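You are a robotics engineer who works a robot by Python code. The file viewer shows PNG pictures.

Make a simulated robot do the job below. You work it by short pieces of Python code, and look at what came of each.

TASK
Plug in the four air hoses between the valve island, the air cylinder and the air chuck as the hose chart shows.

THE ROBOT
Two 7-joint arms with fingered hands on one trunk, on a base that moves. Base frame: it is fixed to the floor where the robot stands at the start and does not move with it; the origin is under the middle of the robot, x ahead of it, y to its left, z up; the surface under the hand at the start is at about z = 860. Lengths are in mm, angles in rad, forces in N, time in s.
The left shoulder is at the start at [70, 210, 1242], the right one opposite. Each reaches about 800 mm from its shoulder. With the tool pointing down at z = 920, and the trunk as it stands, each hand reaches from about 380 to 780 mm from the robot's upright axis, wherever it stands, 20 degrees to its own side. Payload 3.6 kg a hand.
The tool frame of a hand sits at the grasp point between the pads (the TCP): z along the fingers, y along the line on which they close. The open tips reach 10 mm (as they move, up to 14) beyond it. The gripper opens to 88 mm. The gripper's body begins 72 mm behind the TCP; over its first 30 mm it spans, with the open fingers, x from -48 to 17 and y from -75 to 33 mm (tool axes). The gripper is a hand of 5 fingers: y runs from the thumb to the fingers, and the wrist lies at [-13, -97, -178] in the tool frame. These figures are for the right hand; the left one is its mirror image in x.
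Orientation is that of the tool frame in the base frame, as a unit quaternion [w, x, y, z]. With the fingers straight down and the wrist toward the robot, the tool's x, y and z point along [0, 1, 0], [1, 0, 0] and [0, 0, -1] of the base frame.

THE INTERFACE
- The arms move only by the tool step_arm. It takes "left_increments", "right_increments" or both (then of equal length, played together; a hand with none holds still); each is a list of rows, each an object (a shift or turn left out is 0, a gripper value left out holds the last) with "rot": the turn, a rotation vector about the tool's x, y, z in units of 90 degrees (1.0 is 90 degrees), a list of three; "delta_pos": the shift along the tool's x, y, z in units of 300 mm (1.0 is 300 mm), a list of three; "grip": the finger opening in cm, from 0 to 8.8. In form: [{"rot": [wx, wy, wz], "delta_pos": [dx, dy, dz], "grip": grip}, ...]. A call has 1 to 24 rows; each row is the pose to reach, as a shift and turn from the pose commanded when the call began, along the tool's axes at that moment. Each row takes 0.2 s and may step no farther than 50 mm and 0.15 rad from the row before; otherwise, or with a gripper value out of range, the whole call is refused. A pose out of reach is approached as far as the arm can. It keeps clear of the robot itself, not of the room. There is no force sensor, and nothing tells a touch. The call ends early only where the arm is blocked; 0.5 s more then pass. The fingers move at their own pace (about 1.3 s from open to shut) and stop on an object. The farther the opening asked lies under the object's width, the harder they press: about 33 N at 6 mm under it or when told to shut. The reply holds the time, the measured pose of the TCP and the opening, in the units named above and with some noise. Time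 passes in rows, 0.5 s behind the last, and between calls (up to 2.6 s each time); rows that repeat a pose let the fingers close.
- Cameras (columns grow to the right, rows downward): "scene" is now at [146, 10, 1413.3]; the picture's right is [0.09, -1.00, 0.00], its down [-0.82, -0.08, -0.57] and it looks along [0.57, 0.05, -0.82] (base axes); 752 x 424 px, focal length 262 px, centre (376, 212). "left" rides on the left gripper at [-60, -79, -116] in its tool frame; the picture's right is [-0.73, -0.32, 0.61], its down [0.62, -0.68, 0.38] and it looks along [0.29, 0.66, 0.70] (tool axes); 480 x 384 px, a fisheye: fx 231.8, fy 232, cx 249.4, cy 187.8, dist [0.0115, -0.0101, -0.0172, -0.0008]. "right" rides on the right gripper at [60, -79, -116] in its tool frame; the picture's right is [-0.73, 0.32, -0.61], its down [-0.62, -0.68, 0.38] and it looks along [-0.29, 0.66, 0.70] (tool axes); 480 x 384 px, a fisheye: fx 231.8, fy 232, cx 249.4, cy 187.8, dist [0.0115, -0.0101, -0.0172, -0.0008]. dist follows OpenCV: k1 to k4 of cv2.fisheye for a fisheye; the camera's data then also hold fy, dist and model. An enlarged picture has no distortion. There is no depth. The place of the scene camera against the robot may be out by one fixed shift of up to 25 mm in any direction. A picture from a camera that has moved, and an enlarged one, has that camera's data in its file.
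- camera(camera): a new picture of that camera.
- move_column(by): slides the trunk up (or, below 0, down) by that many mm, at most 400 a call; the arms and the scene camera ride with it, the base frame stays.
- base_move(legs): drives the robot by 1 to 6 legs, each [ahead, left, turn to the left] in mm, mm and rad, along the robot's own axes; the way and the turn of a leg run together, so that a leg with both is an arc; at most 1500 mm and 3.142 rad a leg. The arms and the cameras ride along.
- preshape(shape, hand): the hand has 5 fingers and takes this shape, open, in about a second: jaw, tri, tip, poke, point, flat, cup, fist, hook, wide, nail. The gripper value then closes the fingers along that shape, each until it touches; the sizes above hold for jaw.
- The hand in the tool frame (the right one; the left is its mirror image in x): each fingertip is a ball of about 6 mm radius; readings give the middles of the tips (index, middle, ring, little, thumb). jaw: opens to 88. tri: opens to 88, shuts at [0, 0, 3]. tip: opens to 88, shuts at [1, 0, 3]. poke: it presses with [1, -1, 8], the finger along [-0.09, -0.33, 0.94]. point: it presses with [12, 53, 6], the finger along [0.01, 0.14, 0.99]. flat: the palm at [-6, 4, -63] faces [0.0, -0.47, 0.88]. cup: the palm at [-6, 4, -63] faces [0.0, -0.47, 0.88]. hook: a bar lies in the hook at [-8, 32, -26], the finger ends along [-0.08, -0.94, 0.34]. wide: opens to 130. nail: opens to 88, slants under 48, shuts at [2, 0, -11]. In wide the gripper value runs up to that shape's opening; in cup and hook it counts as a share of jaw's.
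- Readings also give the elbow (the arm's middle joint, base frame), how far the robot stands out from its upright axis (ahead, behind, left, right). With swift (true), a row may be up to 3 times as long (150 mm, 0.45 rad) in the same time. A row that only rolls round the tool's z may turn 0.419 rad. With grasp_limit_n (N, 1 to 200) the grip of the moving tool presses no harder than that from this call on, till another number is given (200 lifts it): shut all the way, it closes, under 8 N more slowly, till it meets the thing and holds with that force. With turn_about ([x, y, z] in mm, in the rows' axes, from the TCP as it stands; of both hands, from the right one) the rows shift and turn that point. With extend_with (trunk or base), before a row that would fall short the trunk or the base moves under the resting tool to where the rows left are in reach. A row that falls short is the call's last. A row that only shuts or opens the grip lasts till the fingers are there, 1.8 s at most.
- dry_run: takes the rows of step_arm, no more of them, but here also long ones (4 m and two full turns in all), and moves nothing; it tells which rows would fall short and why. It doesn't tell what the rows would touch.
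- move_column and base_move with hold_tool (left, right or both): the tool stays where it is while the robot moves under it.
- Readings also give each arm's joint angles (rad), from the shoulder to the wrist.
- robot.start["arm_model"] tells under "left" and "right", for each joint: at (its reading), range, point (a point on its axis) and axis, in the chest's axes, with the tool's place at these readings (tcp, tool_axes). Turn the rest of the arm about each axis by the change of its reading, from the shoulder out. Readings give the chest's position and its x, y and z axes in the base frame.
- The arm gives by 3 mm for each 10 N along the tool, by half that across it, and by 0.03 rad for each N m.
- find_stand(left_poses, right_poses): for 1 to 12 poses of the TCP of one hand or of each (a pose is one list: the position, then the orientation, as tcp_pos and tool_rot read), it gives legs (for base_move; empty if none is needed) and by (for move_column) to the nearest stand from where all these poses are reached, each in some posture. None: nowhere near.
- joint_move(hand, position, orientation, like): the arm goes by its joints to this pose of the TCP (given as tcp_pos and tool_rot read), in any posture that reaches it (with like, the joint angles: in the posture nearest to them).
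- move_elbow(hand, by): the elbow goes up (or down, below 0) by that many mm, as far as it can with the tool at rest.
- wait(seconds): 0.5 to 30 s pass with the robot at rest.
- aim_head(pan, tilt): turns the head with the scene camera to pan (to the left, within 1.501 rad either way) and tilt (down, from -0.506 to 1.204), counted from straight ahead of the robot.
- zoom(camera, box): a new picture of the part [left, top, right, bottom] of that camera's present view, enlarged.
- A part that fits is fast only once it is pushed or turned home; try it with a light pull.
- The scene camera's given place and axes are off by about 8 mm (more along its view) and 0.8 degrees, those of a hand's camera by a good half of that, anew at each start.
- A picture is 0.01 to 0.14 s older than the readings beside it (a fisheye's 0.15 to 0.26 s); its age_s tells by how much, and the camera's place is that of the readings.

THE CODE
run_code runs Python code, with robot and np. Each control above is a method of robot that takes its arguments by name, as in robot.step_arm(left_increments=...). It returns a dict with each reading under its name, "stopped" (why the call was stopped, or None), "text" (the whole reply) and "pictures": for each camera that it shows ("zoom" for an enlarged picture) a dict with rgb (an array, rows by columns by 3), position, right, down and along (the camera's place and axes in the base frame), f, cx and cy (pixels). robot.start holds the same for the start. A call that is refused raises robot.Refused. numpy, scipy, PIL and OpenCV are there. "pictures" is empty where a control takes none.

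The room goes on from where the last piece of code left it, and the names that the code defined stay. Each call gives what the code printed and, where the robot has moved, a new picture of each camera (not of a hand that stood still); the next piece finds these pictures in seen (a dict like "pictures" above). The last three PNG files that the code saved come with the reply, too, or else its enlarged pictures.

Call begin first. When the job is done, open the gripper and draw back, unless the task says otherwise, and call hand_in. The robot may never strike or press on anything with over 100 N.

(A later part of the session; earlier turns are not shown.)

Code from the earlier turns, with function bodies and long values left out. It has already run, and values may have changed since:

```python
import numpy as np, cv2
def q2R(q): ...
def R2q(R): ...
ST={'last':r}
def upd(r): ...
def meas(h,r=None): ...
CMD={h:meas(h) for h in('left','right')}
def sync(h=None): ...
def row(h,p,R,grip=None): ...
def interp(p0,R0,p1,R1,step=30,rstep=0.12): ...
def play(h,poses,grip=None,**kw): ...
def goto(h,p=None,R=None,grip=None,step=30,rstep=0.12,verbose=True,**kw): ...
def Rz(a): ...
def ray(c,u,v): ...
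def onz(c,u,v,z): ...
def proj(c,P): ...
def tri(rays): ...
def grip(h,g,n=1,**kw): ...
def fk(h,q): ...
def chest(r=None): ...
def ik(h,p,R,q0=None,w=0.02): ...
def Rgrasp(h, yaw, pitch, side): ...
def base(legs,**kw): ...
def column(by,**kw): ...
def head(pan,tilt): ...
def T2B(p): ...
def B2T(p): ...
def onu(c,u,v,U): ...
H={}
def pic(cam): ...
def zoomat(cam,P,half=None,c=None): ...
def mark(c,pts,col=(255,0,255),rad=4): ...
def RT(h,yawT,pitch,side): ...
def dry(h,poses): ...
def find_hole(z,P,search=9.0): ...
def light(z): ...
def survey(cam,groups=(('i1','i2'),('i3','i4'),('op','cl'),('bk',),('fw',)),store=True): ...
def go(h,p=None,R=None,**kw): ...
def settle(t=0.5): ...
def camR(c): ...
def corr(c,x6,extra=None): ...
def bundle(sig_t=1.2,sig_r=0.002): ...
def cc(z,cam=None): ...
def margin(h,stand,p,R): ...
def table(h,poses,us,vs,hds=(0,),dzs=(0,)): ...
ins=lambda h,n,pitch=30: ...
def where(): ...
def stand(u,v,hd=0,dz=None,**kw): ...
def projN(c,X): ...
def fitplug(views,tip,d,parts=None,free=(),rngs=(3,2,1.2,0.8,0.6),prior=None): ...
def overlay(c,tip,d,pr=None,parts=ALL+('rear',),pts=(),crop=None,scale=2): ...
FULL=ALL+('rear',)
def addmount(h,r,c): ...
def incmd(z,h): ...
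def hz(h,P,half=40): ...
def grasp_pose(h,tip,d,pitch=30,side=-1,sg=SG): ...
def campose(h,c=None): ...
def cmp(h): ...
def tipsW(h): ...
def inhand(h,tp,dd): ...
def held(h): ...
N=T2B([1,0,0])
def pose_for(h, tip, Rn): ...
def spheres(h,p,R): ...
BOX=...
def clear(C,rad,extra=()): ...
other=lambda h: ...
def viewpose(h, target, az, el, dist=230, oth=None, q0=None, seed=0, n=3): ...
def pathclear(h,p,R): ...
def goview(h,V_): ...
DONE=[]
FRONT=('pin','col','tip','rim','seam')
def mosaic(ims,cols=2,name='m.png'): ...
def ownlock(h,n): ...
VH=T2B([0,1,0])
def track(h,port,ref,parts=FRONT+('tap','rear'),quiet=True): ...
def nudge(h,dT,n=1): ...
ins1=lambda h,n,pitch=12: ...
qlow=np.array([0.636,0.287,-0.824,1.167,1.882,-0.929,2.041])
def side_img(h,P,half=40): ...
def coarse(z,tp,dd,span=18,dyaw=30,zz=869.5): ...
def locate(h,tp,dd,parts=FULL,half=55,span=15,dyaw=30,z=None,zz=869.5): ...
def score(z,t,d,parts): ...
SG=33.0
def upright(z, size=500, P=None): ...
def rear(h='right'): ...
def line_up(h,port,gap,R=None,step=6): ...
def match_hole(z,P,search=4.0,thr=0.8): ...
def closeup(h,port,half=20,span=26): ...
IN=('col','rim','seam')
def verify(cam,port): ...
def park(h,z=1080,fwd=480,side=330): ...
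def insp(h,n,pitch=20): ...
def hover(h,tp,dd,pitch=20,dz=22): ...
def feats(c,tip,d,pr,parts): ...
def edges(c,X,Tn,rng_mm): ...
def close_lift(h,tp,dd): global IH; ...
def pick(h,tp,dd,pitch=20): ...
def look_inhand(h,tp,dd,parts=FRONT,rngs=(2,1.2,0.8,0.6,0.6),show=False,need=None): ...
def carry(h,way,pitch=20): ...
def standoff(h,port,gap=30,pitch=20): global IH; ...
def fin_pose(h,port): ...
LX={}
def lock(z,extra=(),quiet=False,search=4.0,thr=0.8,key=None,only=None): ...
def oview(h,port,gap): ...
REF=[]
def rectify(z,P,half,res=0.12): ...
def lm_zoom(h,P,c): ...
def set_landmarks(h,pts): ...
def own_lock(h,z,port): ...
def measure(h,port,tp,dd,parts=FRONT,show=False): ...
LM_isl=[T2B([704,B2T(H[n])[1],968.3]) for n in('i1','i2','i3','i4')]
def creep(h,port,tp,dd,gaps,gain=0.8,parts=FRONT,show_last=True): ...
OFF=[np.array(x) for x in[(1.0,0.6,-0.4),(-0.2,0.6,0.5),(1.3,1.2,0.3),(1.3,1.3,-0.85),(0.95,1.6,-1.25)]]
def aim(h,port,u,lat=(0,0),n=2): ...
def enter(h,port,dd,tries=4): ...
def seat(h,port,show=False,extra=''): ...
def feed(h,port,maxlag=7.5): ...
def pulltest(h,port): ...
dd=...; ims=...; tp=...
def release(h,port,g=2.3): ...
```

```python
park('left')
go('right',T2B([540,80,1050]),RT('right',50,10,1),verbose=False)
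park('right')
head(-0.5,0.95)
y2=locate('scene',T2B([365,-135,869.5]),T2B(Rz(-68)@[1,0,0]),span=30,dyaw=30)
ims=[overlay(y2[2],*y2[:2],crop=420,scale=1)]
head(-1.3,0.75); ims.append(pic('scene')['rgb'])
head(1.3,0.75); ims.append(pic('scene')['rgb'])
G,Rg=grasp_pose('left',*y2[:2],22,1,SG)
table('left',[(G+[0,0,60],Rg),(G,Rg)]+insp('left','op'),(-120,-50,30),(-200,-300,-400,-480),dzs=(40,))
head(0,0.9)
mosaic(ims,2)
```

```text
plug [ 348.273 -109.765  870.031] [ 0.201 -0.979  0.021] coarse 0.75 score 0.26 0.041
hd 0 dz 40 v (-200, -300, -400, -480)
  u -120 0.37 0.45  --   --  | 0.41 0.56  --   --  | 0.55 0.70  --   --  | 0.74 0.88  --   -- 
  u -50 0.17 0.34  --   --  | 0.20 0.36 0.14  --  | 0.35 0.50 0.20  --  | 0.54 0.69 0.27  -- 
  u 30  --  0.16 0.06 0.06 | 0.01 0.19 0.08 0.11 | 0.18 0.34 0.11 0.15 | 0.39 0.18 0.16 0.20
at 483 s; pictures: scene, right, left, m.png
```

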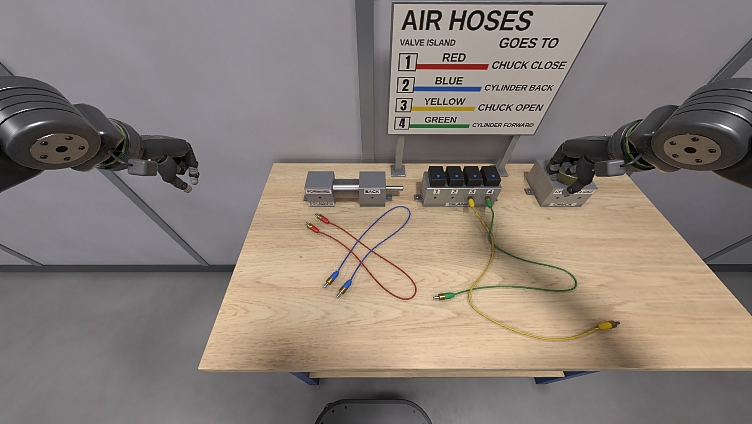

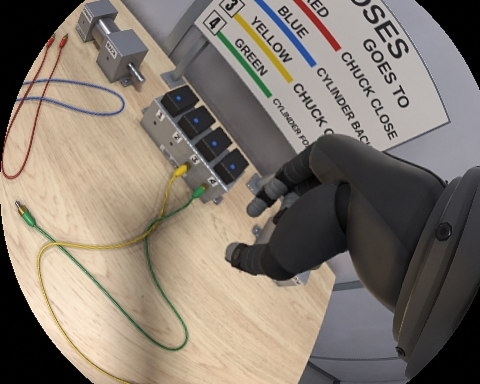

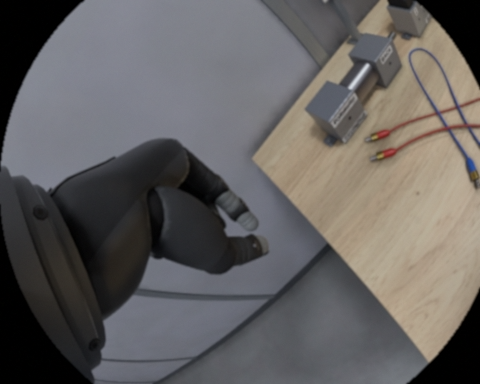

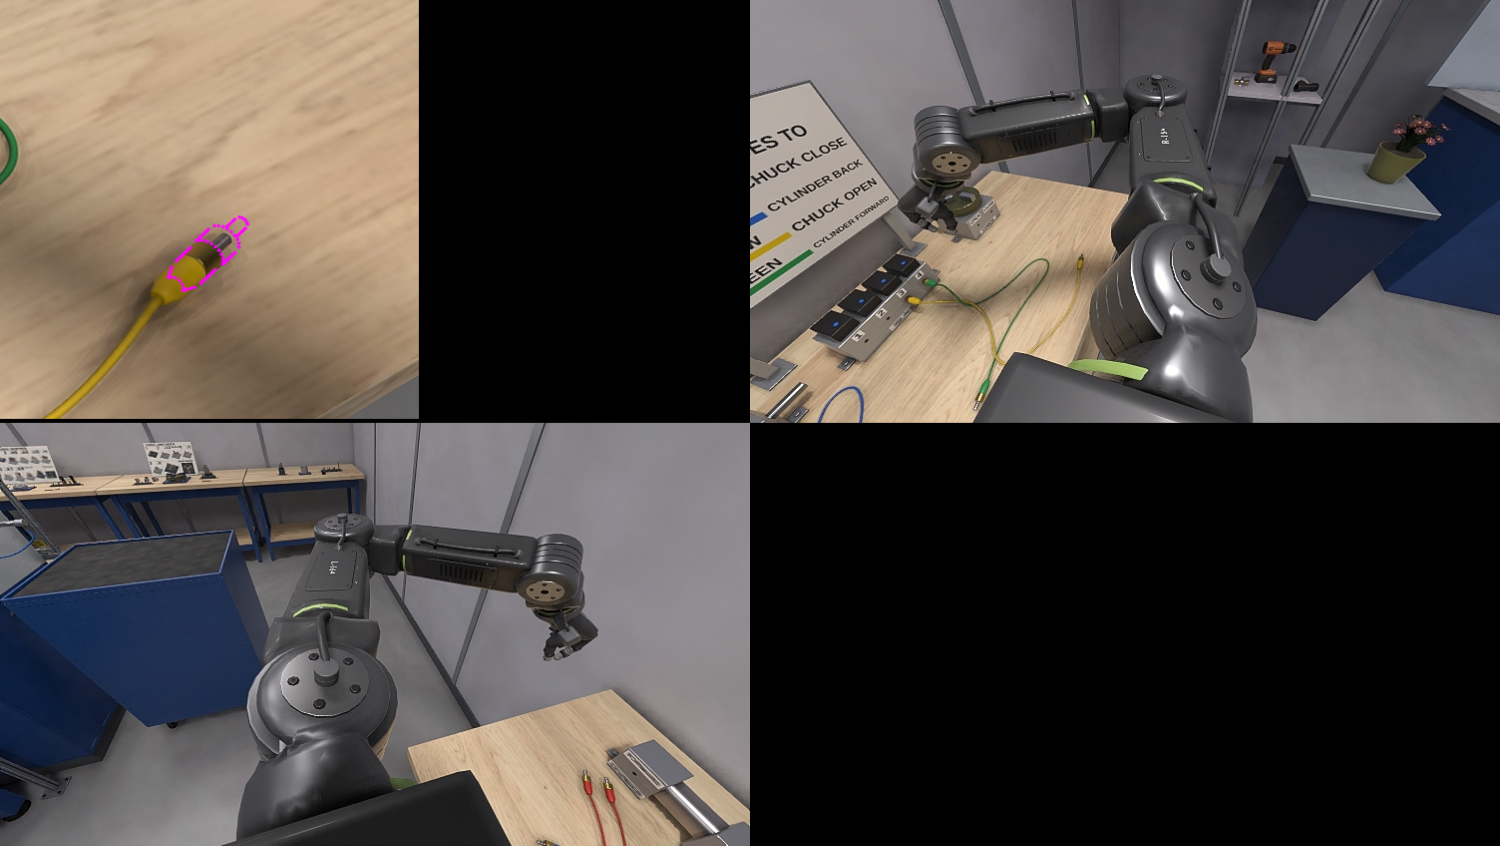

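```python
head(-1.3,0.75); cR=cc(pic('scene'),'scene')
head(1.3,0.75); cL=cc(pic('scene'),'scene')
head(0,0.9)
print('cab foot',B2T(onz(cR,504,301,0)),B2T(onz(cR,567,320,0)))
for zt in(750,850,950): print('cab top',zt,B2T(onz(cR,548,195,zt)),B2T(onz(cR,690,216,zt)),B2T(onz(cR,541,146,zt)))
print('rack foot',B2T(onz(cR,490,215,0)))
print('trolley wheel',B2T(onz(cL,173,306,0)),'body',B2T(onz(cL,150,302,100)),B2T(onz(cL,245,287,100)))
for zt in(750,850,950): print('trolley top',zt,B2T(onz(cL,0,175,zt)),B2T(onz(cL,222,148,zt)),B2T(onz(cL,232,108,zt)))
print(ST['last']['stands out'],where())
mosaic([cR['rgb'],cL['rgb']],2)
```

```text
cab foot [-446.271 -646.015    0.   ] [-788.622 -617.35     0.   ]
cab top 750 [-396.629 -739.239  750.   ] [-930.204 -747.902  750.   ] [ -447.5   -1205.352   750.   ]
cab top 850 [-327.52  -593.575  850.   ] [-788.261 -601.055  850.   ] [-371.448 -996.063  850.   ]
cab top 950 [-258.411 -447.911  950.   ] [-646.319 -454.209  950.   ] [-295.395 -786.774  950.   ]
rack foot [ -399.545 -1420.071     0.   ]
trolley wheel [-838.613 1603.289    0.   ] body [-905.129 1593.639  100.   ] [-397.966 1548.07   100.   ]
trolley top 750 [-1329.811  2033.025   750.   ] [-344.272 2022.751  750.   ] [-353.371 2609.007  750.   ]
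trolley top 850 [-1132.595  1829.341   850.   ] [-281.584 1820.47   850.   ] [-289.442 2326.7    850.   ]
trolley top 950 [-935.379 1625.658  950.   ] [-218.897 1618.189  950.   ] [-225.512 2044.394  950.   ]
[520.0, 267.0, 576.0, 578.0] (np.float64(32.068519401881886), np.float64(432.00089127613046), np.float64(-0.37608579145373433), 48.200000000000045)
at 490 s; pictures: scene, m.png
```

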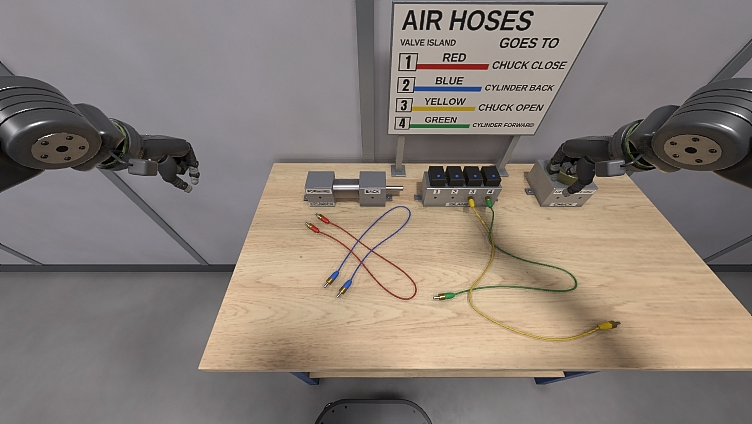

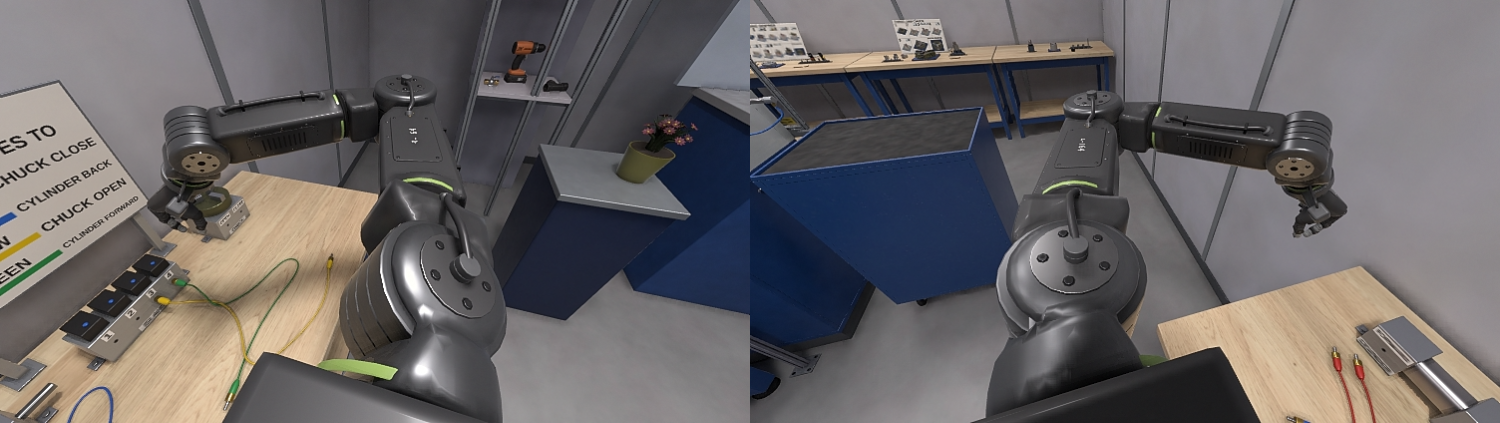

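```python
stand(32,0,0); stand(34,-415,0)
head(0.55,0.95)
def locate_scene(t0,d0,span=25,dyaw=24):
    z=cc(zoomat('scene',t0-25*d0,75)); s0,t,d=coarse(z,t0,d0,span,dyaw); best=None
    pri=lambda t,d:np.tile([((t-25*d)[2]-869.5)*0.2,(d[2]-0.02)*3],10)
    z=cc(zoomat('scene',t-25*d))
    for a in(0,-4,4,-8,8,-12,12,-16):
        t1,d1,pr,e=fitplug([z],t+a*d,d,parts=[FULL],rngs=(3,2,1.2,0.8,0.6),prior=pri); sc_=score(z,t1,d1,FULL)
        if best is None or sc_>best[0]: best=(sc_,t1,d1)
        if sc_>0.75: break
    sc_,t,d=best; dT=B2T(d); print('plug',B2T(t),'yaw %.1f'%np.degrees(np.arctan2(dT[1],dT[0])),'score %.2f'%sc_)
    ims.append(overlay(z,t,d,crop=500)); return t,d
ims=[]
y2=locate_scene(T2B([346,-100,869.5]),T2B(Rz(-76)@[1,0,0]))
G,Rg=grasp_pose('left',*y2,23,1,SG)
print(dry('left',interp(*CMD['left'],G+[0,0,110],Rg,80,0.3)+[(G+[0,0,40],Rg),(G,Rg)])['text'])
mosaic(ims)
```

```text
base [32.3, -7.0, -0.254] None chest [34.8, -7.0, 1291.6] t 492.4
stand [33.   1.5  0.2 48.6]
base [-72.6, -412.0, -0.251] None chest [-69.5, -410.5, 1291.1] t 495.6
stand [  34.7 -416.9    0.4   48.1]
plug [ 346.921 -100.814  870.26 ] yaw -79.8 score 0.76
every row is in reach
left fingertips at the last pose, as now bent (base frame): [[323.0, -156.0, 866.0], [313.0, -130.0, 903.0], [311.0, -115.0, 904.0], [311.0, -103.0, 905.0], [305.0, -153.0, 866.0]]
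at 497 s; pictures: scene, right, left, m.png
```

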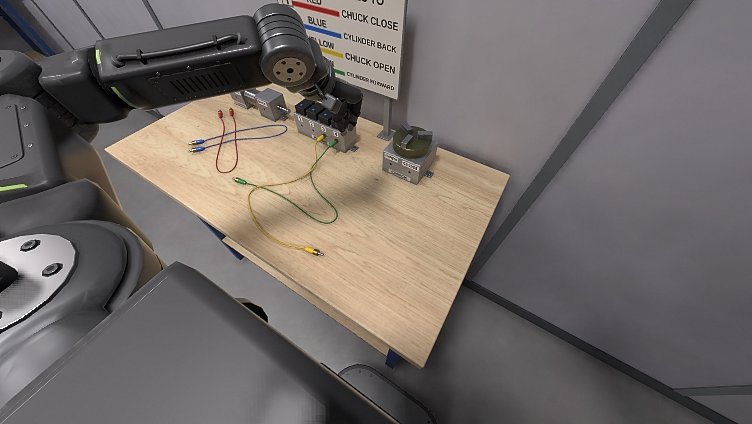

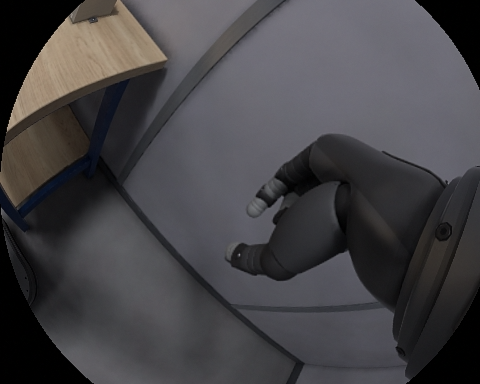

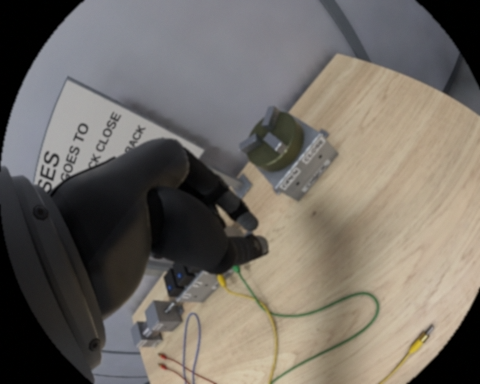

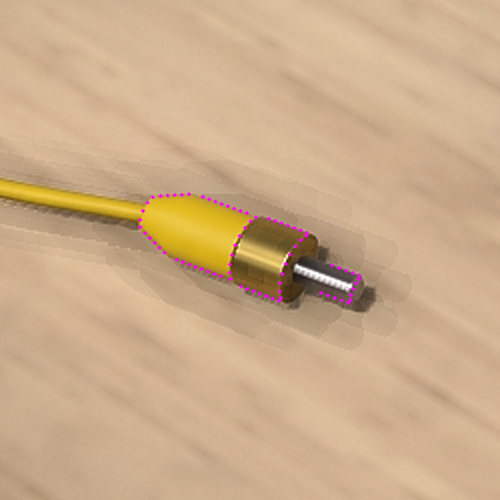

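```python
ims=[]
try:
    tp,dd=hover('left',*y2,pitch=22); tp,dd=pick('left',tp,dd,pitch=22)
except Exception as ex: print('EX',repr(ex))
mosaic(ims,3)
```

```text
left at [ 316.6 -151.7  893.3] err [ 4.082  0.308 -0.173] rot err [-0.002 -0.003 -0.002] open 22.8 q [1.588, 1.765, -2.536, 2.169, -0.187, -0.284, 1.948] t 500.9
inhand [ 8.8  -3.5  22.82] [-0.927  0.016  0.374] dirT [ 0.193 -0.981  0.   ] score 0.94 open 22.8 [-0.3, 17.6, 3.8] [-0.2, -18.9, 3.0]
inhand [3.   0.35 6.49] [-0.933 -0.003  0.36 ] dirT [ 0.19  -0.982  0.016] score 0.96 open 22.8 [-0.3, 17.6, 3.8] [-0.2, -18.9, 3.0]
left at [ 312.5 -150.3  871.7] err [ 3.001 -0.387 -0.013] rot err [-0.002 -0.    -0.001] open 23.6 q [1.499, 1.637, -2.574, 2.107, -0.63, -0.36, 2.452] t 504.8
inhand [0.6  0.82 2.71] [-0.932  0.001  0.363] dirT [ 0.191 -0.982  0.013] score 0.98 open 23.7 [-0.3, 17.6, 3.8] [-0.3, -19.1, 2.8]
inhand [0.12 0.77 2.5 ] [-0.932 -0.001  0.361] dirT [ 0.189 -0.982  0.014] score 0.98 open 26.4 [0.1, 17.2, 2.6] [-0.9, -19.1, 2.1]
inhand [-2.64 -4.17  4.24] [-0.863  0.243  0.443] dirT [ 0.422 -0.902 -0.088] score 0.66 open 2.9 [-1.6, 5.2, 3.5] [-6.8, -14.9, 4.4]
EX AssertionError('plug not held as expected')
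at 511 s; pictures: scene, left, m.png
```

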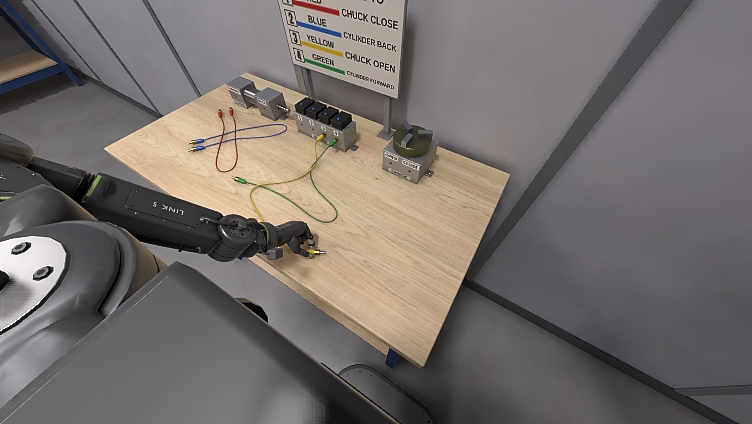

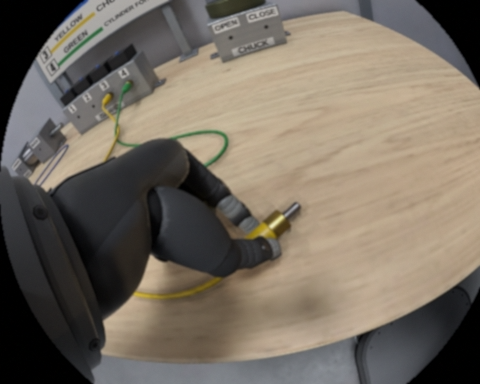

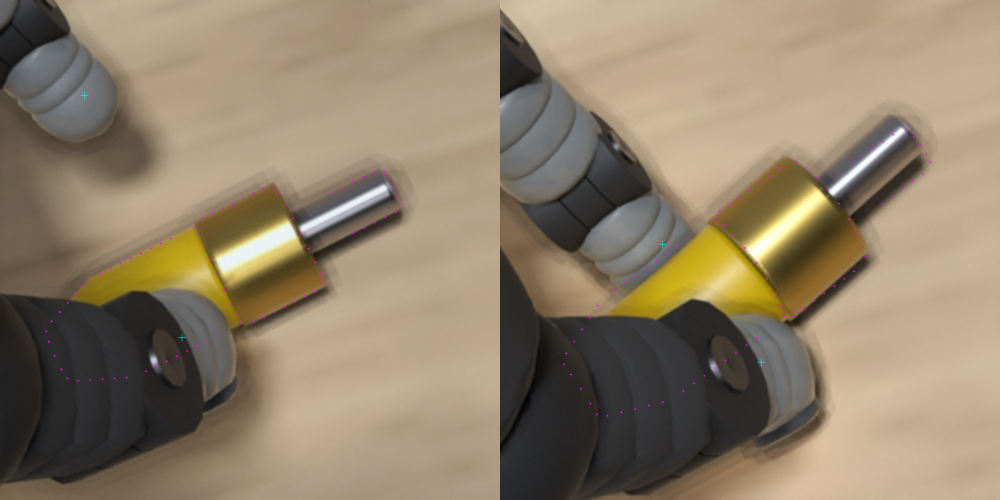

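```python
def pick(h,tp,dd,pitch=20):
    G,Rg=grasp_pose(h,tp,dd,pitch,1,SG)
    go(h,G+[0,0,5],Rg,step=6,verbose=False); settle()
    tp,dd=look_inhand(h,tp,dd)
    G,Rg=grasp_pose(h,tp,dd,pitch,1,SG)
    go(h,G+[0,0,0.2],Rg,step=2.5,grip=2.0,verbose=False); settle()
    for k in range(3):
        tp,dd=look_inhand(h,tp,dd); a,b=inhand(h,tp-SG*dd,dd); R=CMD[h][1]
        e=R@(a-np.array([0,0,2.7]))
        if np.linalg.norm(e[:2])<2.0 and e[2]>-0.6: break
        e[2]=np.clip(e[2],-1.5,0); assert np.linalg.norm(e)<6 and k<2
        play(h,[(CMD[h][0]+e*0.8,R)]); settle()
    return close_lift(h,tp,dd)
def regrasp(h,tp,dd,pitch):
    grip(h,2.6); go(h,CMD[h][0]+[0,0,14],step=5,verbose=False); settle()
    z=hz(h,tp-25*dd,52); best=None
    for c in(0,10,-10,20,-20):
        d0=Rz(c)@dd; t0=tp-25*dd+25*d0
        try:
            n0=len(ims); t,d=look_inhand(h,t0,d0,rngs=(3,2,1.2,0.8,0.6))
            if best is None or ST['lsc']>best[0]: best=(ST['lsc'],t,d)
            if ST['lsc']>0.85: break
        except AssertionError: del ims[n0:]
    assert best and best[0]>0.75
    return pick(h,best[1],best[2],pitch)
ims=[]
try: tp,dd=regrasp('left',tp,Rz(10)@dd,22)
except Exception as ex: print('EX',repr(ex))
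if ims: mosaic(ims,3)
```

```text
inhand [-0.08  1.2  16.27] [-0.931  0.045  0.363] dirT [ 0.234 -0.972  0.012] score 0.96 open 26.1 [-0.2, 18.9, 3.6] [0.3, -20.2, 1.9]
inhand [1.64 0.39 8.22] [-0.935 -0.003  0.356] dirT [ 0.231 -0.973  0.02 ] score 0.96 open 26.1 [-0.2, 18.9, 3.6] [0.3, -20.2, 1.9]
inhand [ 0.9  -1.23  2.41] [-0.935 -0.003  0.354] dirT [ 0.228 -0.973  0.022] score 0.96 open 21.7 [0.0, 17.0, 3.1] [-0.2, -16.4, 1.7]
inhand [ 0.63 -1.2   2.85] [-0.935  0.003  0.355] dirT [ 0.234 -0.972  0.021] score 0.94 open 9.1 [-1.5, 9.3, 3.6] [-0.7, -12.2, 1.9]
inhand [ 1.21 -0.53  3.36] [-0.927 -0.03   0.375] dirT [ 0.201 -0.979 -0.   ] score 0.94 open 7.1 [0.2, 10.5, 3.4] [0.2, -10.5, 3.6]
inhand [ 0.53 -0.55  3.4 ] [-0.932 -0.037  0.36 ] dirT [ 0.195 -0.981  0.016] score 0.96 open 7.2 [-1.0, 10.4, 4.3] [-0.9, -11.0, 2.8]
at 525 s; pictures: scene, left, m.png
```

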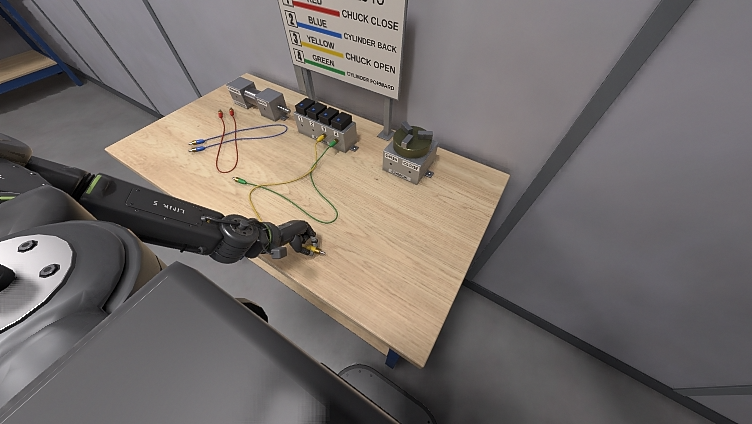

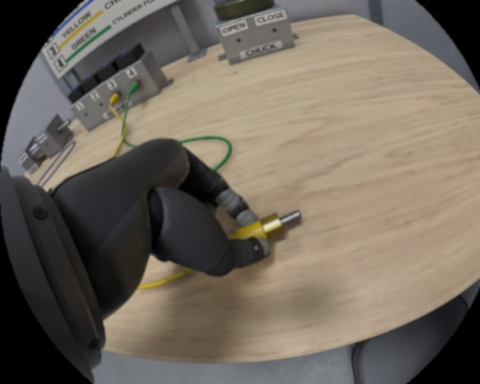

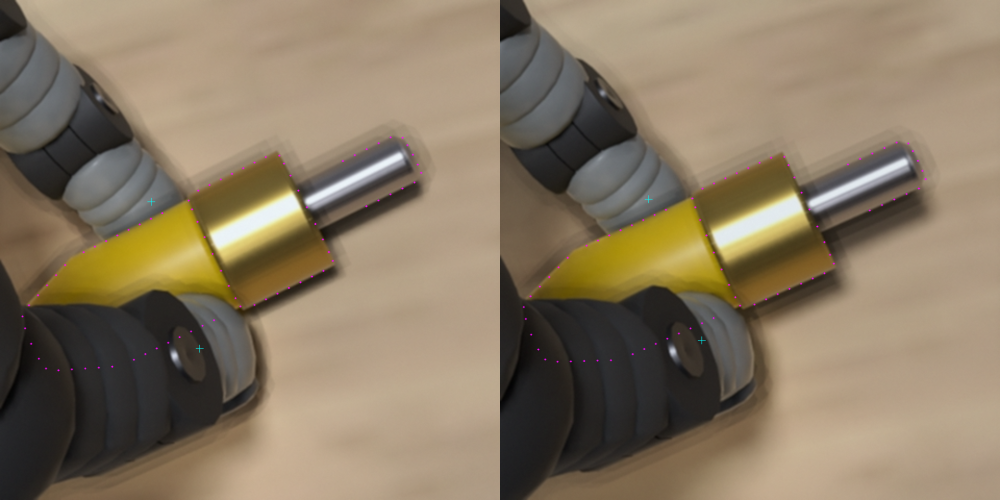

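```python
ims=[]
try:
    carry('left',[(375,-75,925,-72),(500,-88,935,-35),(585,-96,925,-3)],21)
    standoff('left','op',30)
    grip('right',0.6,grasp_limit_n=14)
    VA=viewpose('right',H['op']-15*N,66,14,dist=275,q0=qlow,n=3); goview('right',VA)
    LX.clear(); REF.clear(); OFF.clear()
    tp,dd=measure('left','op',*held('left'),show=True)
except Exception as ex: print('EX',repr(ex))
if ims: mosaic(ims,2)
```

```text
inhand [ 0.64 -0.81  3.36] [-0.941 -0.048  0.336] dirT [ 0.995 -0.1    0.024] score 0.96 open 9.0 [-0.8, 10.3, 2.8] [-0.3, -11.3, 1.6]
left at [ 575.6 -249.4  904.2] err [ 1.288 -0.01  -1.58 ] rot err [-0.002  0.002 -0.002] open 8.6 q [1.361, 0.627, -1.997, 1.367, 0.84, -1.384, 2.777] t 533.7
view cost 0.36 tcp [ 509.318 -218.852  952.261] az 66 el 14 dist 303 clear 35 hand 50 q [ 0.533  0.111 -1.039  1.235  1.751 -0.541  1.904] zT [0.192 0.911 0.366] yT [-0.033  0.378 -0.925]
path [34.827 50.008]
right at [ 434.  -338.6  951.2] err [-2.813  2.713 -1.061] rot err [-0.003 -0.004  0.   ] open 3.9 q [0.754, 0.204, -1.433, 1.267, 2.342, -0.295, 1.627] t 543.7
tip-hole [-27.18   2.6   -1.47] dir [0.015 0.013] | cmd [-30.  -0.   0.] | inhand [-0.3 -2.9  1.6] [-0.033  0.321] sc [0.7  0.77] ['hole 0.98'] [('op', 0.98), ('cl', 0.97)] open 8.6
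at 545 s; pictures: scene, right, left, m.png
```

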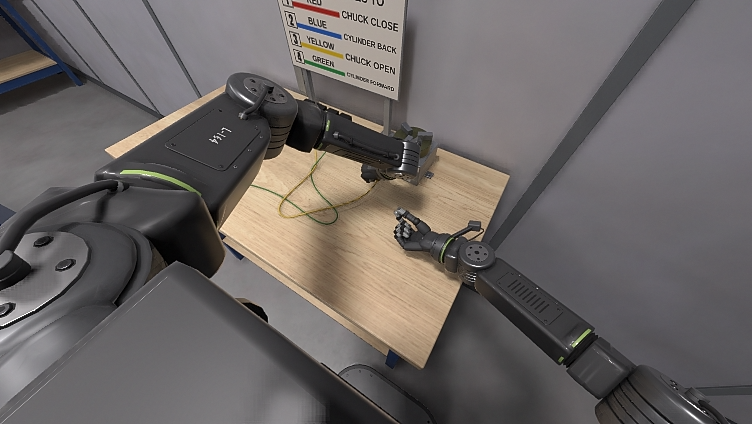

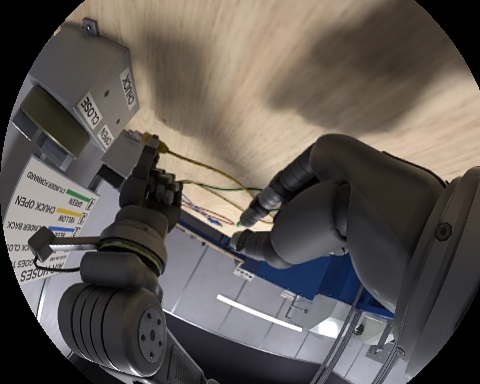

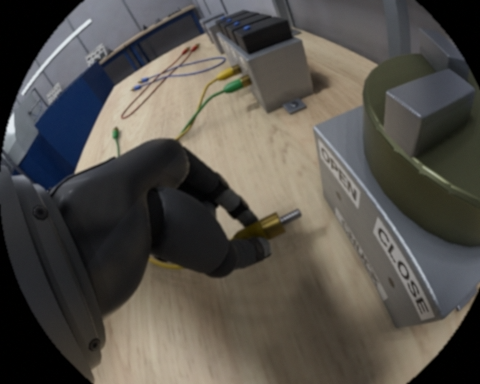

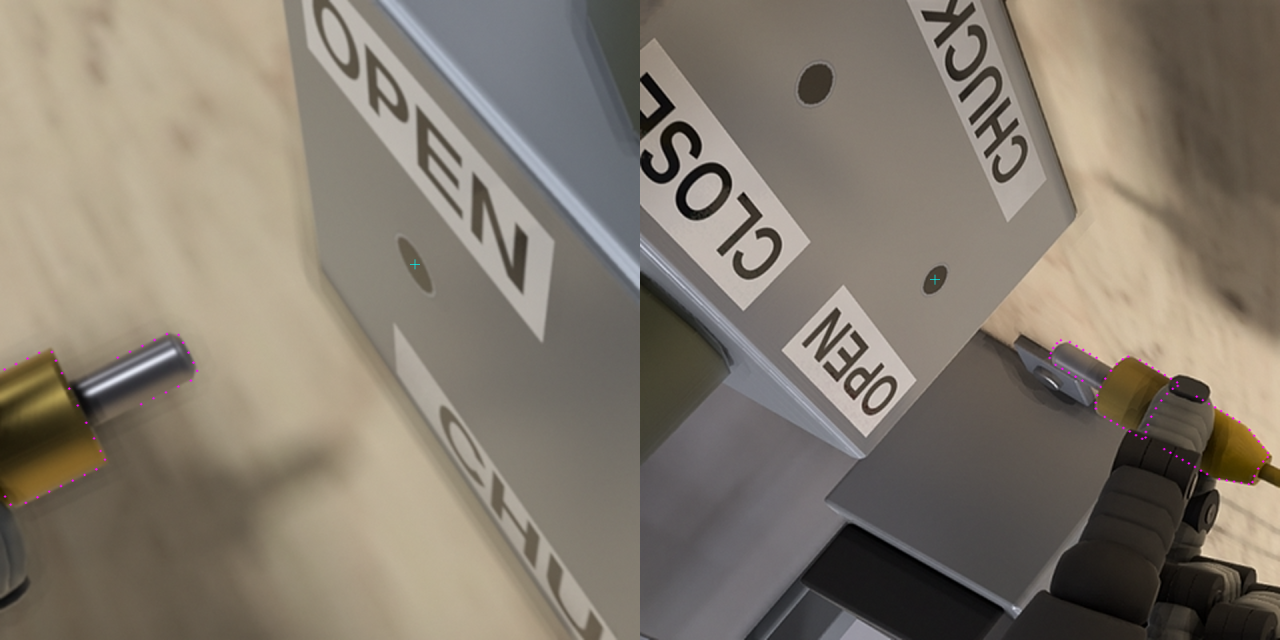

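```python
ims=[]
IH=inhand('left',tp,dd); line_up('left','op',13,step=5)
tp,dd=measure('left','op',*held('left')); OFF.append(B2T(tp-held('left')[0]))
LM_chk=[T2B([683.5,-68,942]),T2B([683.5,-188,942]),T2B([691,-121,990]),T2B([691,-135,990])]
set_landmarks('left',LM_chk)
mosaic([cv2.resize(T_.astype(np.uint8),None,fx=3,fy=3) for _,T_ in REF],4)
```

```text
left at [ 588.4 -254.4  904.2] err [ 0.858  0.603 -3.508] rot err [-0.001 -0.007  0.003] open 8.6 q [1.356, 0.59, -1.983, 1.295, 0.85, -1.372, 2.728] t 546.4
tip-hole [-13.49  -1.09   0.37] dir [0.006 0.013] | cmd [-13.  -0.   0.] | inhand [-0.1 -2.5  2.6] [-0.03   0.313] sc [0.85 0.79] ['hole 0.98'] [('op', 0.97), ('cl', 0.97)] open 8.6
landmarks [array([683., -68., 942.]), array([ 691., -121.,  990.]), array([ 691., -135.,  990.])]
at 547 s; pictures: scene, left, m.png
```

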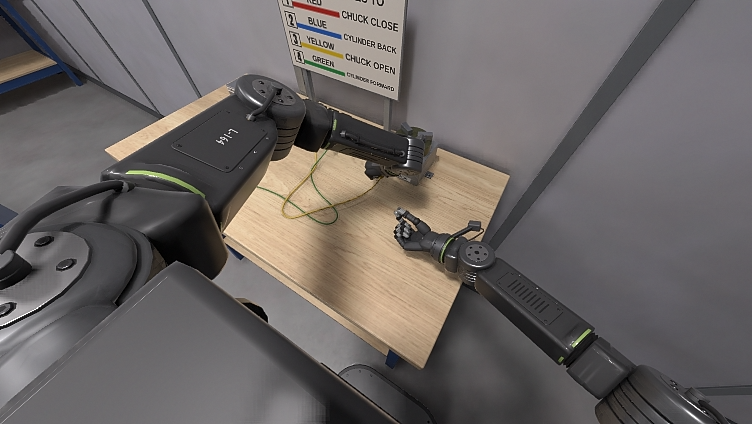

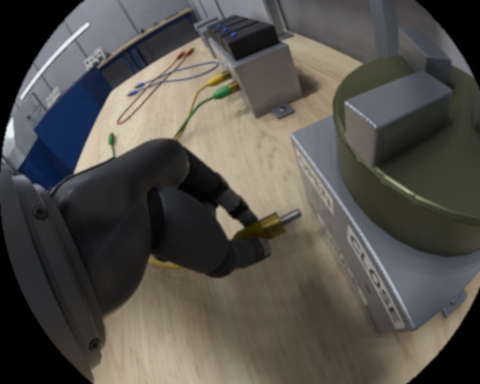

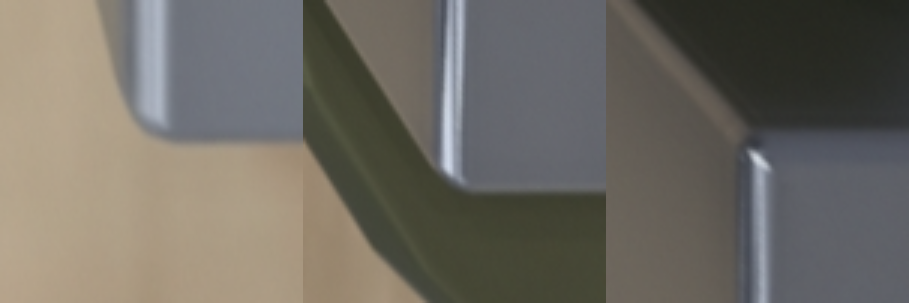

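```python
def approach(h,port,dd,gaps=(7,4,2.5)):
    for g in gaps:
        aim(h,port,-g); tp,dd=measure(h,port,H[port]-g*N,dd); assert ST['sc']>0.6 and ST['views'][0]['nlock']>0
        OFF.append(B2T(tp-held(h)[0]))
    return tp,dd
def insert(h,port,dd):
    try:
        tp,dd=approach(h,port,dd); tp,dd=enter(h,port,dd); feed(h,port); pulltest(h,port); return True
    except Exception as ex:
        print('EX',repr(ex)); ims.extend(closeup(h,port)); return False
ims=[]
ok=insert('left','op',dd)
mosaic(ims,2)
```

```text
tip-hole [-7.04 -0.02  0.72] dir [0.013 0.01 ] | cmd [-6.5  1.1 -0.4] | inhand [-0.  -2.4  2.8] [-0.025  0.316] sc [0.85 0.77] ['0.97', '0.97', 'res 0.2'] [('op', 0.98), ('cl', 0.97)] open 8.6
tip-hole [-3.14 -1.85  0.31] dir [0.012 0.01 ] | cmd [-3.5  1.1 -0.7] | inhand [ 0.  -2.2  3. ] [-0.025  0.316] sc [0.89 0.83] ['0.94', '0.93', 'res 0.6'] [('cl', 0.97)] open 8.6
tip-hole [-2.49 -0.46  0.14] dir [0.012 0.011] | cmd [-2.3  1.7 -0.8] | inhand [ 0.1 -2.1  3.2] [-0.026  0.315] sc [0.89 0.79] ['0.94', '0.93', 'res 0.0'] [('cl', 0.97)] open 8.6
tip-hole [ 2.19 -0.26  0.1 ] dir [-0.008 -0.005] | cmd [ 2.4  1.8 -0.9] | inhand [ 0.  -2.4  2.7] [-0.046  0.329] sc [0.86 0.79] ['0.93'] [('cl', 0.97)] open 8.6
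entered
 depth 2.38 dir [-0.009 -0.009] sc 0.82 [('cl', 0.97)] | cmd 2.20 | shift [-2.6 -1.7  1.3] [-0.014 -0.017] sc 0.94 open 8.6
 depth 3.14 dir [-0.008 -0.003] sc 0.82 [('cl', 0.98)] | cmd 4.10 | shift [-3.1 -2.   1.7] [-0.008 -0.018] sc 0.94 open 8.8
 depth 4.78 dir [-0.018 -0.023] sc 0.84 [('cl', 0.98)] | cmd 6.00 | shift [-2.7 -1.8  1.5] [-0.013 -0.025] sc 1.00 open 7.9
 depth 4.73 dir [-0.004 -0.008] sc 0.76 [('cl', 0.98)] | cmd 7.90 | shift [-4.2 -1.9  0.7] [-0.008 -0.01 ] sc 0.91 open 7.6
 depth 7.50 dir [0.003 0.019] sc 0.74 [('cl', 0.98)] | cmd 9.80 | shift [-4.  -2.1  1. ] [0.012 0.001] sc 0.94 open 7.6
 depth 8.13 dir [0.007 0.011] sc 0.76 [('cl', 0.97)] | cmd 11.70 | shift [-4.3 -1.8  0.9] [0.015 0.001] sc 0.91 open 7.6
 depth 8.81 dir [-0.001 -0.001] sc 0.74 [('cl', 0.97)] | cmd 13.60 | shift [-4.7 -1.3  0.3] [-0.002 -0.002] sc 0.91 open 7.6
 depth 9.61 dir [0.007 0.004] sc 0.76 [('cl', 0.97)] | cmd 15.50 | shift [-5.  -1.8  1.3] [ 0.009 -0.008] sc 0.88 open 7.0
 depth 10.18 dir [-0.006  0.016] sc 0.71 [('cl', 0.97)] | cmd 17.40 | shift [-5.8 -1.7  1.1] [-0.005 -0.007] sc 0.88 open 7.0
 depth 13.99 dir [0.007 0.024] sc 0.66 [('cl', 0.97)] | cmd 19.30 | shift [-4.1 -1.1  0.6] [ 0.002 -0.003] sc 0.50 open 7.6
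home depth 14.01 dir [0.005 0.025] sc 0.66 [('cl', 0.97)] | cmd 19.30 | shift [-4.5 -1.3  0.3] [0.023 0.014] sc 0.50 open 7.6
pull depth 13.88 dir [ 0.012 -0.005] sc 0.76 [] | cmd 11.01 | shift [-1.5 -1.3 -0.1] [0.03 0.01] sc 0.97 open 7.6
at 568 s; pictures: scene, left, m.png
```

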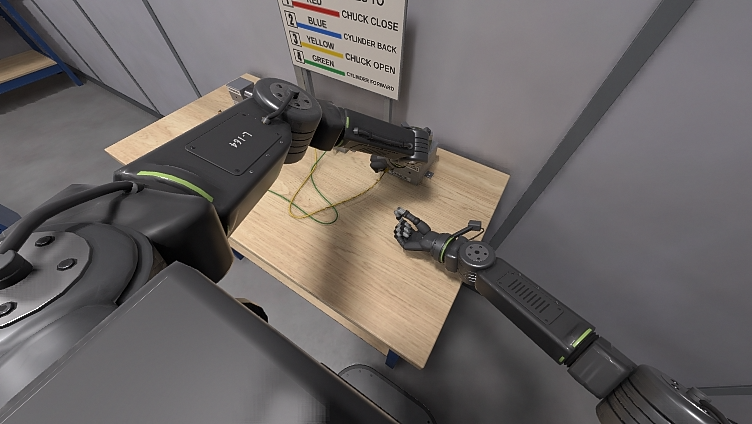

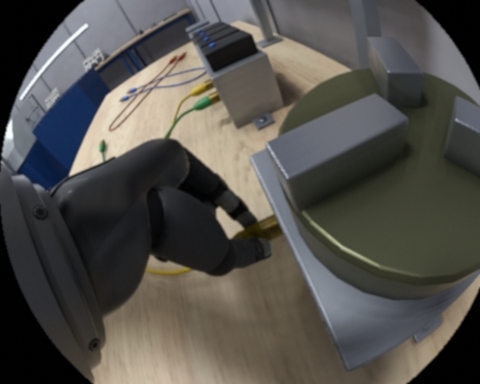

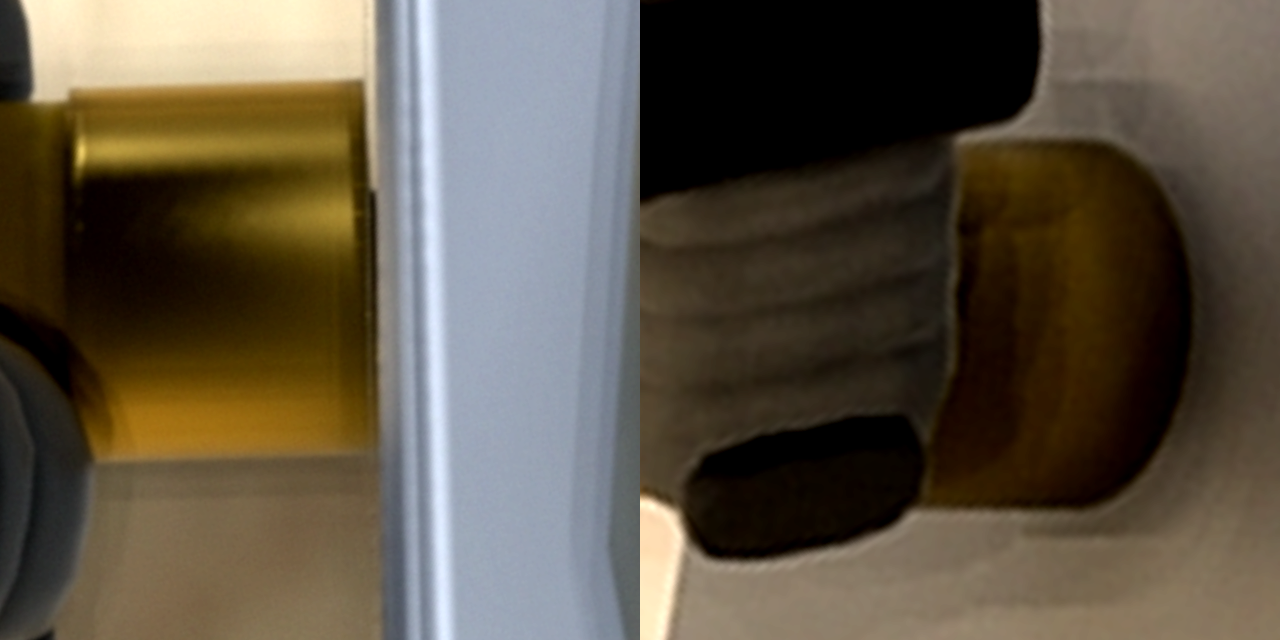

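```python
ims=[]
def press_home(h,port,upto=21.5):
    u,d=seat(h,port)
    while ST['lag']+u<upto-0.3:
        nudge(h,[min(2.5 if ST['lag']<3 else 1.3,upto-ST['lag']-u),0,0],2); settle(); u,d=seat(h,port,extra='press')
        assert ST['last'][h+'_opening']>2 and u>13
    ims.extend(closeup(h,port))
    nudge(h,[-(ST['lag']-1.0),0,0],4); settle(); seat(h,port,extra='neutral'); ims.extend(closeup(h,port))
press_home('left','op')
mosaic(ims,2)
```

```text
depth 14.21 dir [0.002 0.002] sc 0.74 [('cl', 0.97)] | cmd 14.51 | shift [-4.2 -1.1 -1.2] [-0.002 -0.   ] sc 0.75 open 6.7
press depth 14.12 dir [-0.007 -0.001] sc 0.76 [('cl', 0.97)] | cmd 17.01 | shift [-4.7 -0.6 -1.2] [-0.016 -0.004] sc 0.75 open 7.5
press depth 14.15 dir [-0.009  0.021] sc 0.71 [('cl', 0.97)] | cmd 19.51 | shift [-5.5 -1.7 -0.2] [0.016 0.008] sc 0.56 open 6.9
press depth 14.09 dir [-0.008  0.018] sc 0.68 [('cl', 0.97)] | cmd 20.81 | shift [-3.6 -1.8  0. ] [0.003 0.007] sc 0.41 open 6.4
press depth 14.11 dir [-0.011  0.007] sc 0.71 [('cl', 0.97)] | cmd 21.50 | shift [-3.6 -1.8  0.1] [0.002 0.008] sc 0.41 open 7.2
neutral depth 14.30 dir [0.    0.005] sc 0.71 [('cl', 0.97)] | cmd 15.11 | shift [-5.1 -1.1 -0.6] [-0.004  0.006] sc 0.75 open 7.3
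at 575 s; pictures: scene, m.png
```

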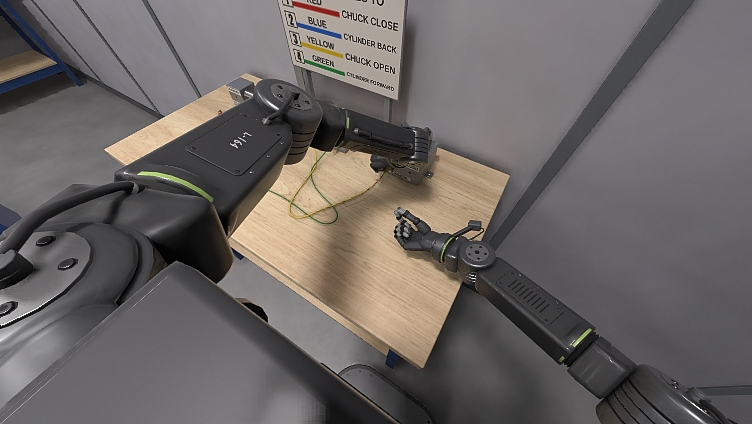

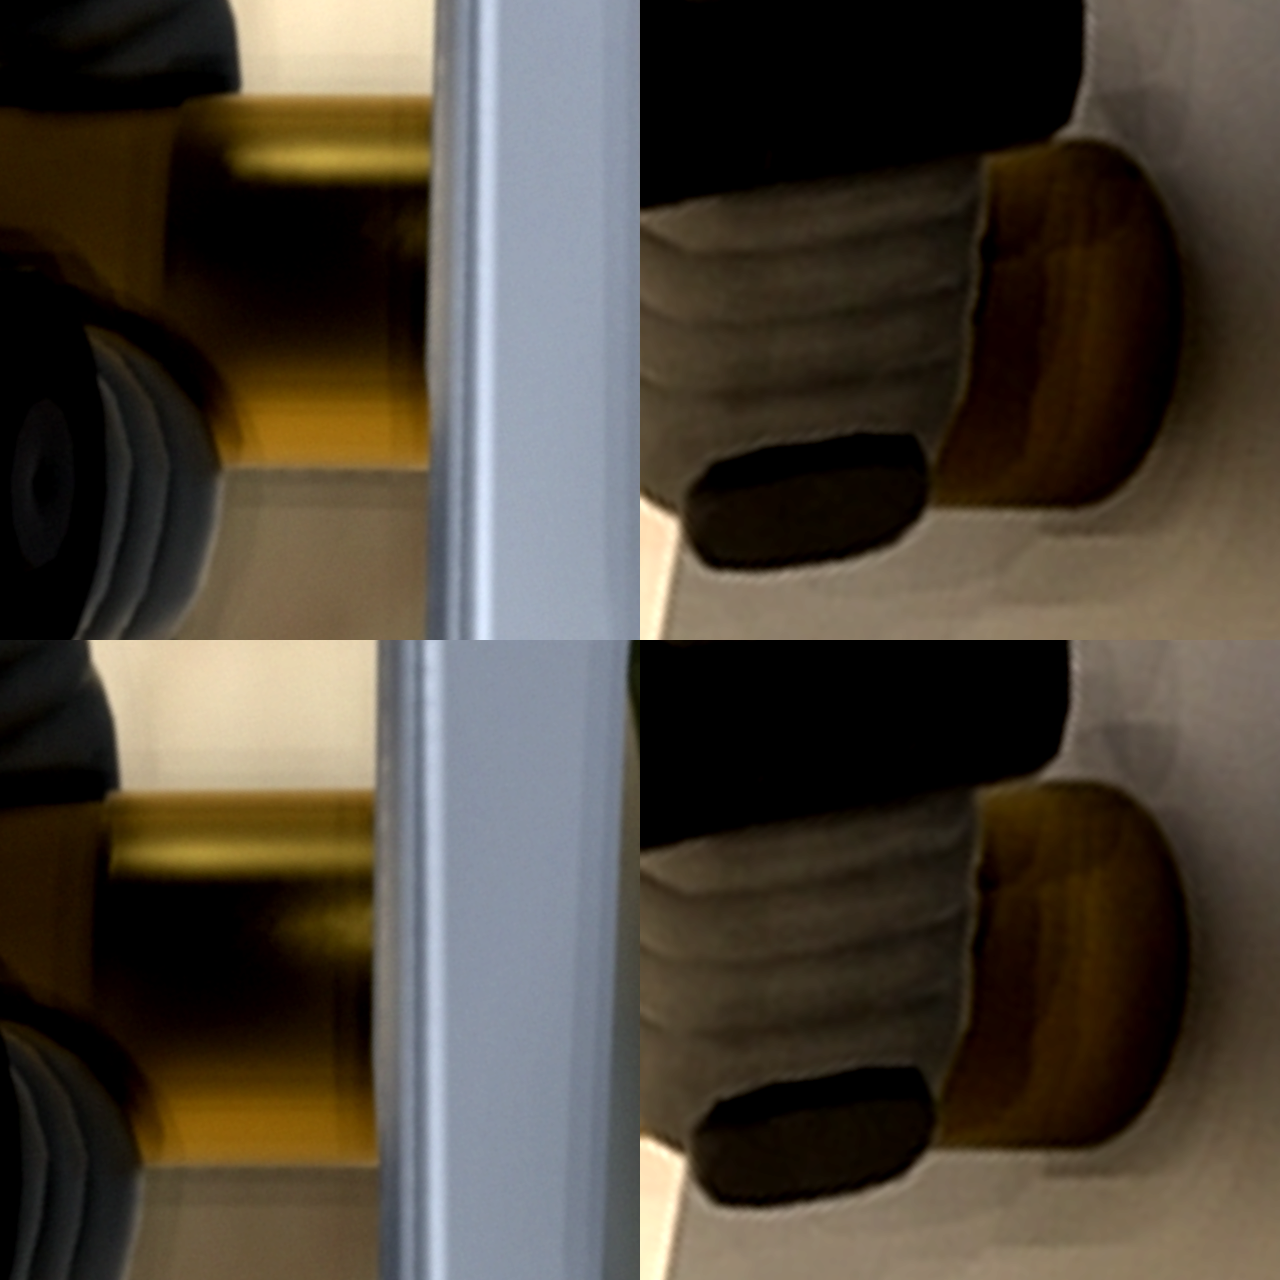

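```python
release('left','op')
v1=[verify('left','op'),verify('right','op')]
park('right')
go('left',T2B([540,-90,1060]),RT('left',-50,10,1),verbose=False); park('left')
stand(32,300,0)
head(0,0.95); ov=pic('scene')['rgb']
ims=[]
r1=locate_scene(T2B([620,632,869.5]),T2B(Rz(52)@[1,0,0]),span=15)
r2=locate_scene(T2B([652,608,869.5]),T2B(Rz(52)@[1,0,0]),span=15)
G,Rg=grasp_pose('right',*r1,22,1,SG)
table('right',[(G+[0,0,60],Rg),(G,Rg)],(30,),(500,600,700,800,900),dzs=(40,))
mosaic(v1+[cv2.resize(i,(672,672)) for i in ims],2)
```

```text
op depth 12.13 [ 1.     0.011 -0.016] sc 0.98 locks 0
op depth 14.40 [ 1.    -0.006  0.006] sc 0.90 locks 1
base [113.1, 307.9, -0.253] None chest [116.4, 307.4, 1291.7] t 597.2
stand [ 31.  326.5   0.3  48.7]
plug [615.984 625.66  869.637] yaw 52.7 score 0.95
plug [647.677 601.206 869.522] yaw 52.5 score 0.91
hd 0 dz 40 v (500, 600, 700, 800, 900)
  u 30 0.16 0.16 | 0.17 0.17 | 0.19 0.22 | 0.30 0.35 | 0.48 0.55
at 599 s; pictures: scene, right, left, m.png
```

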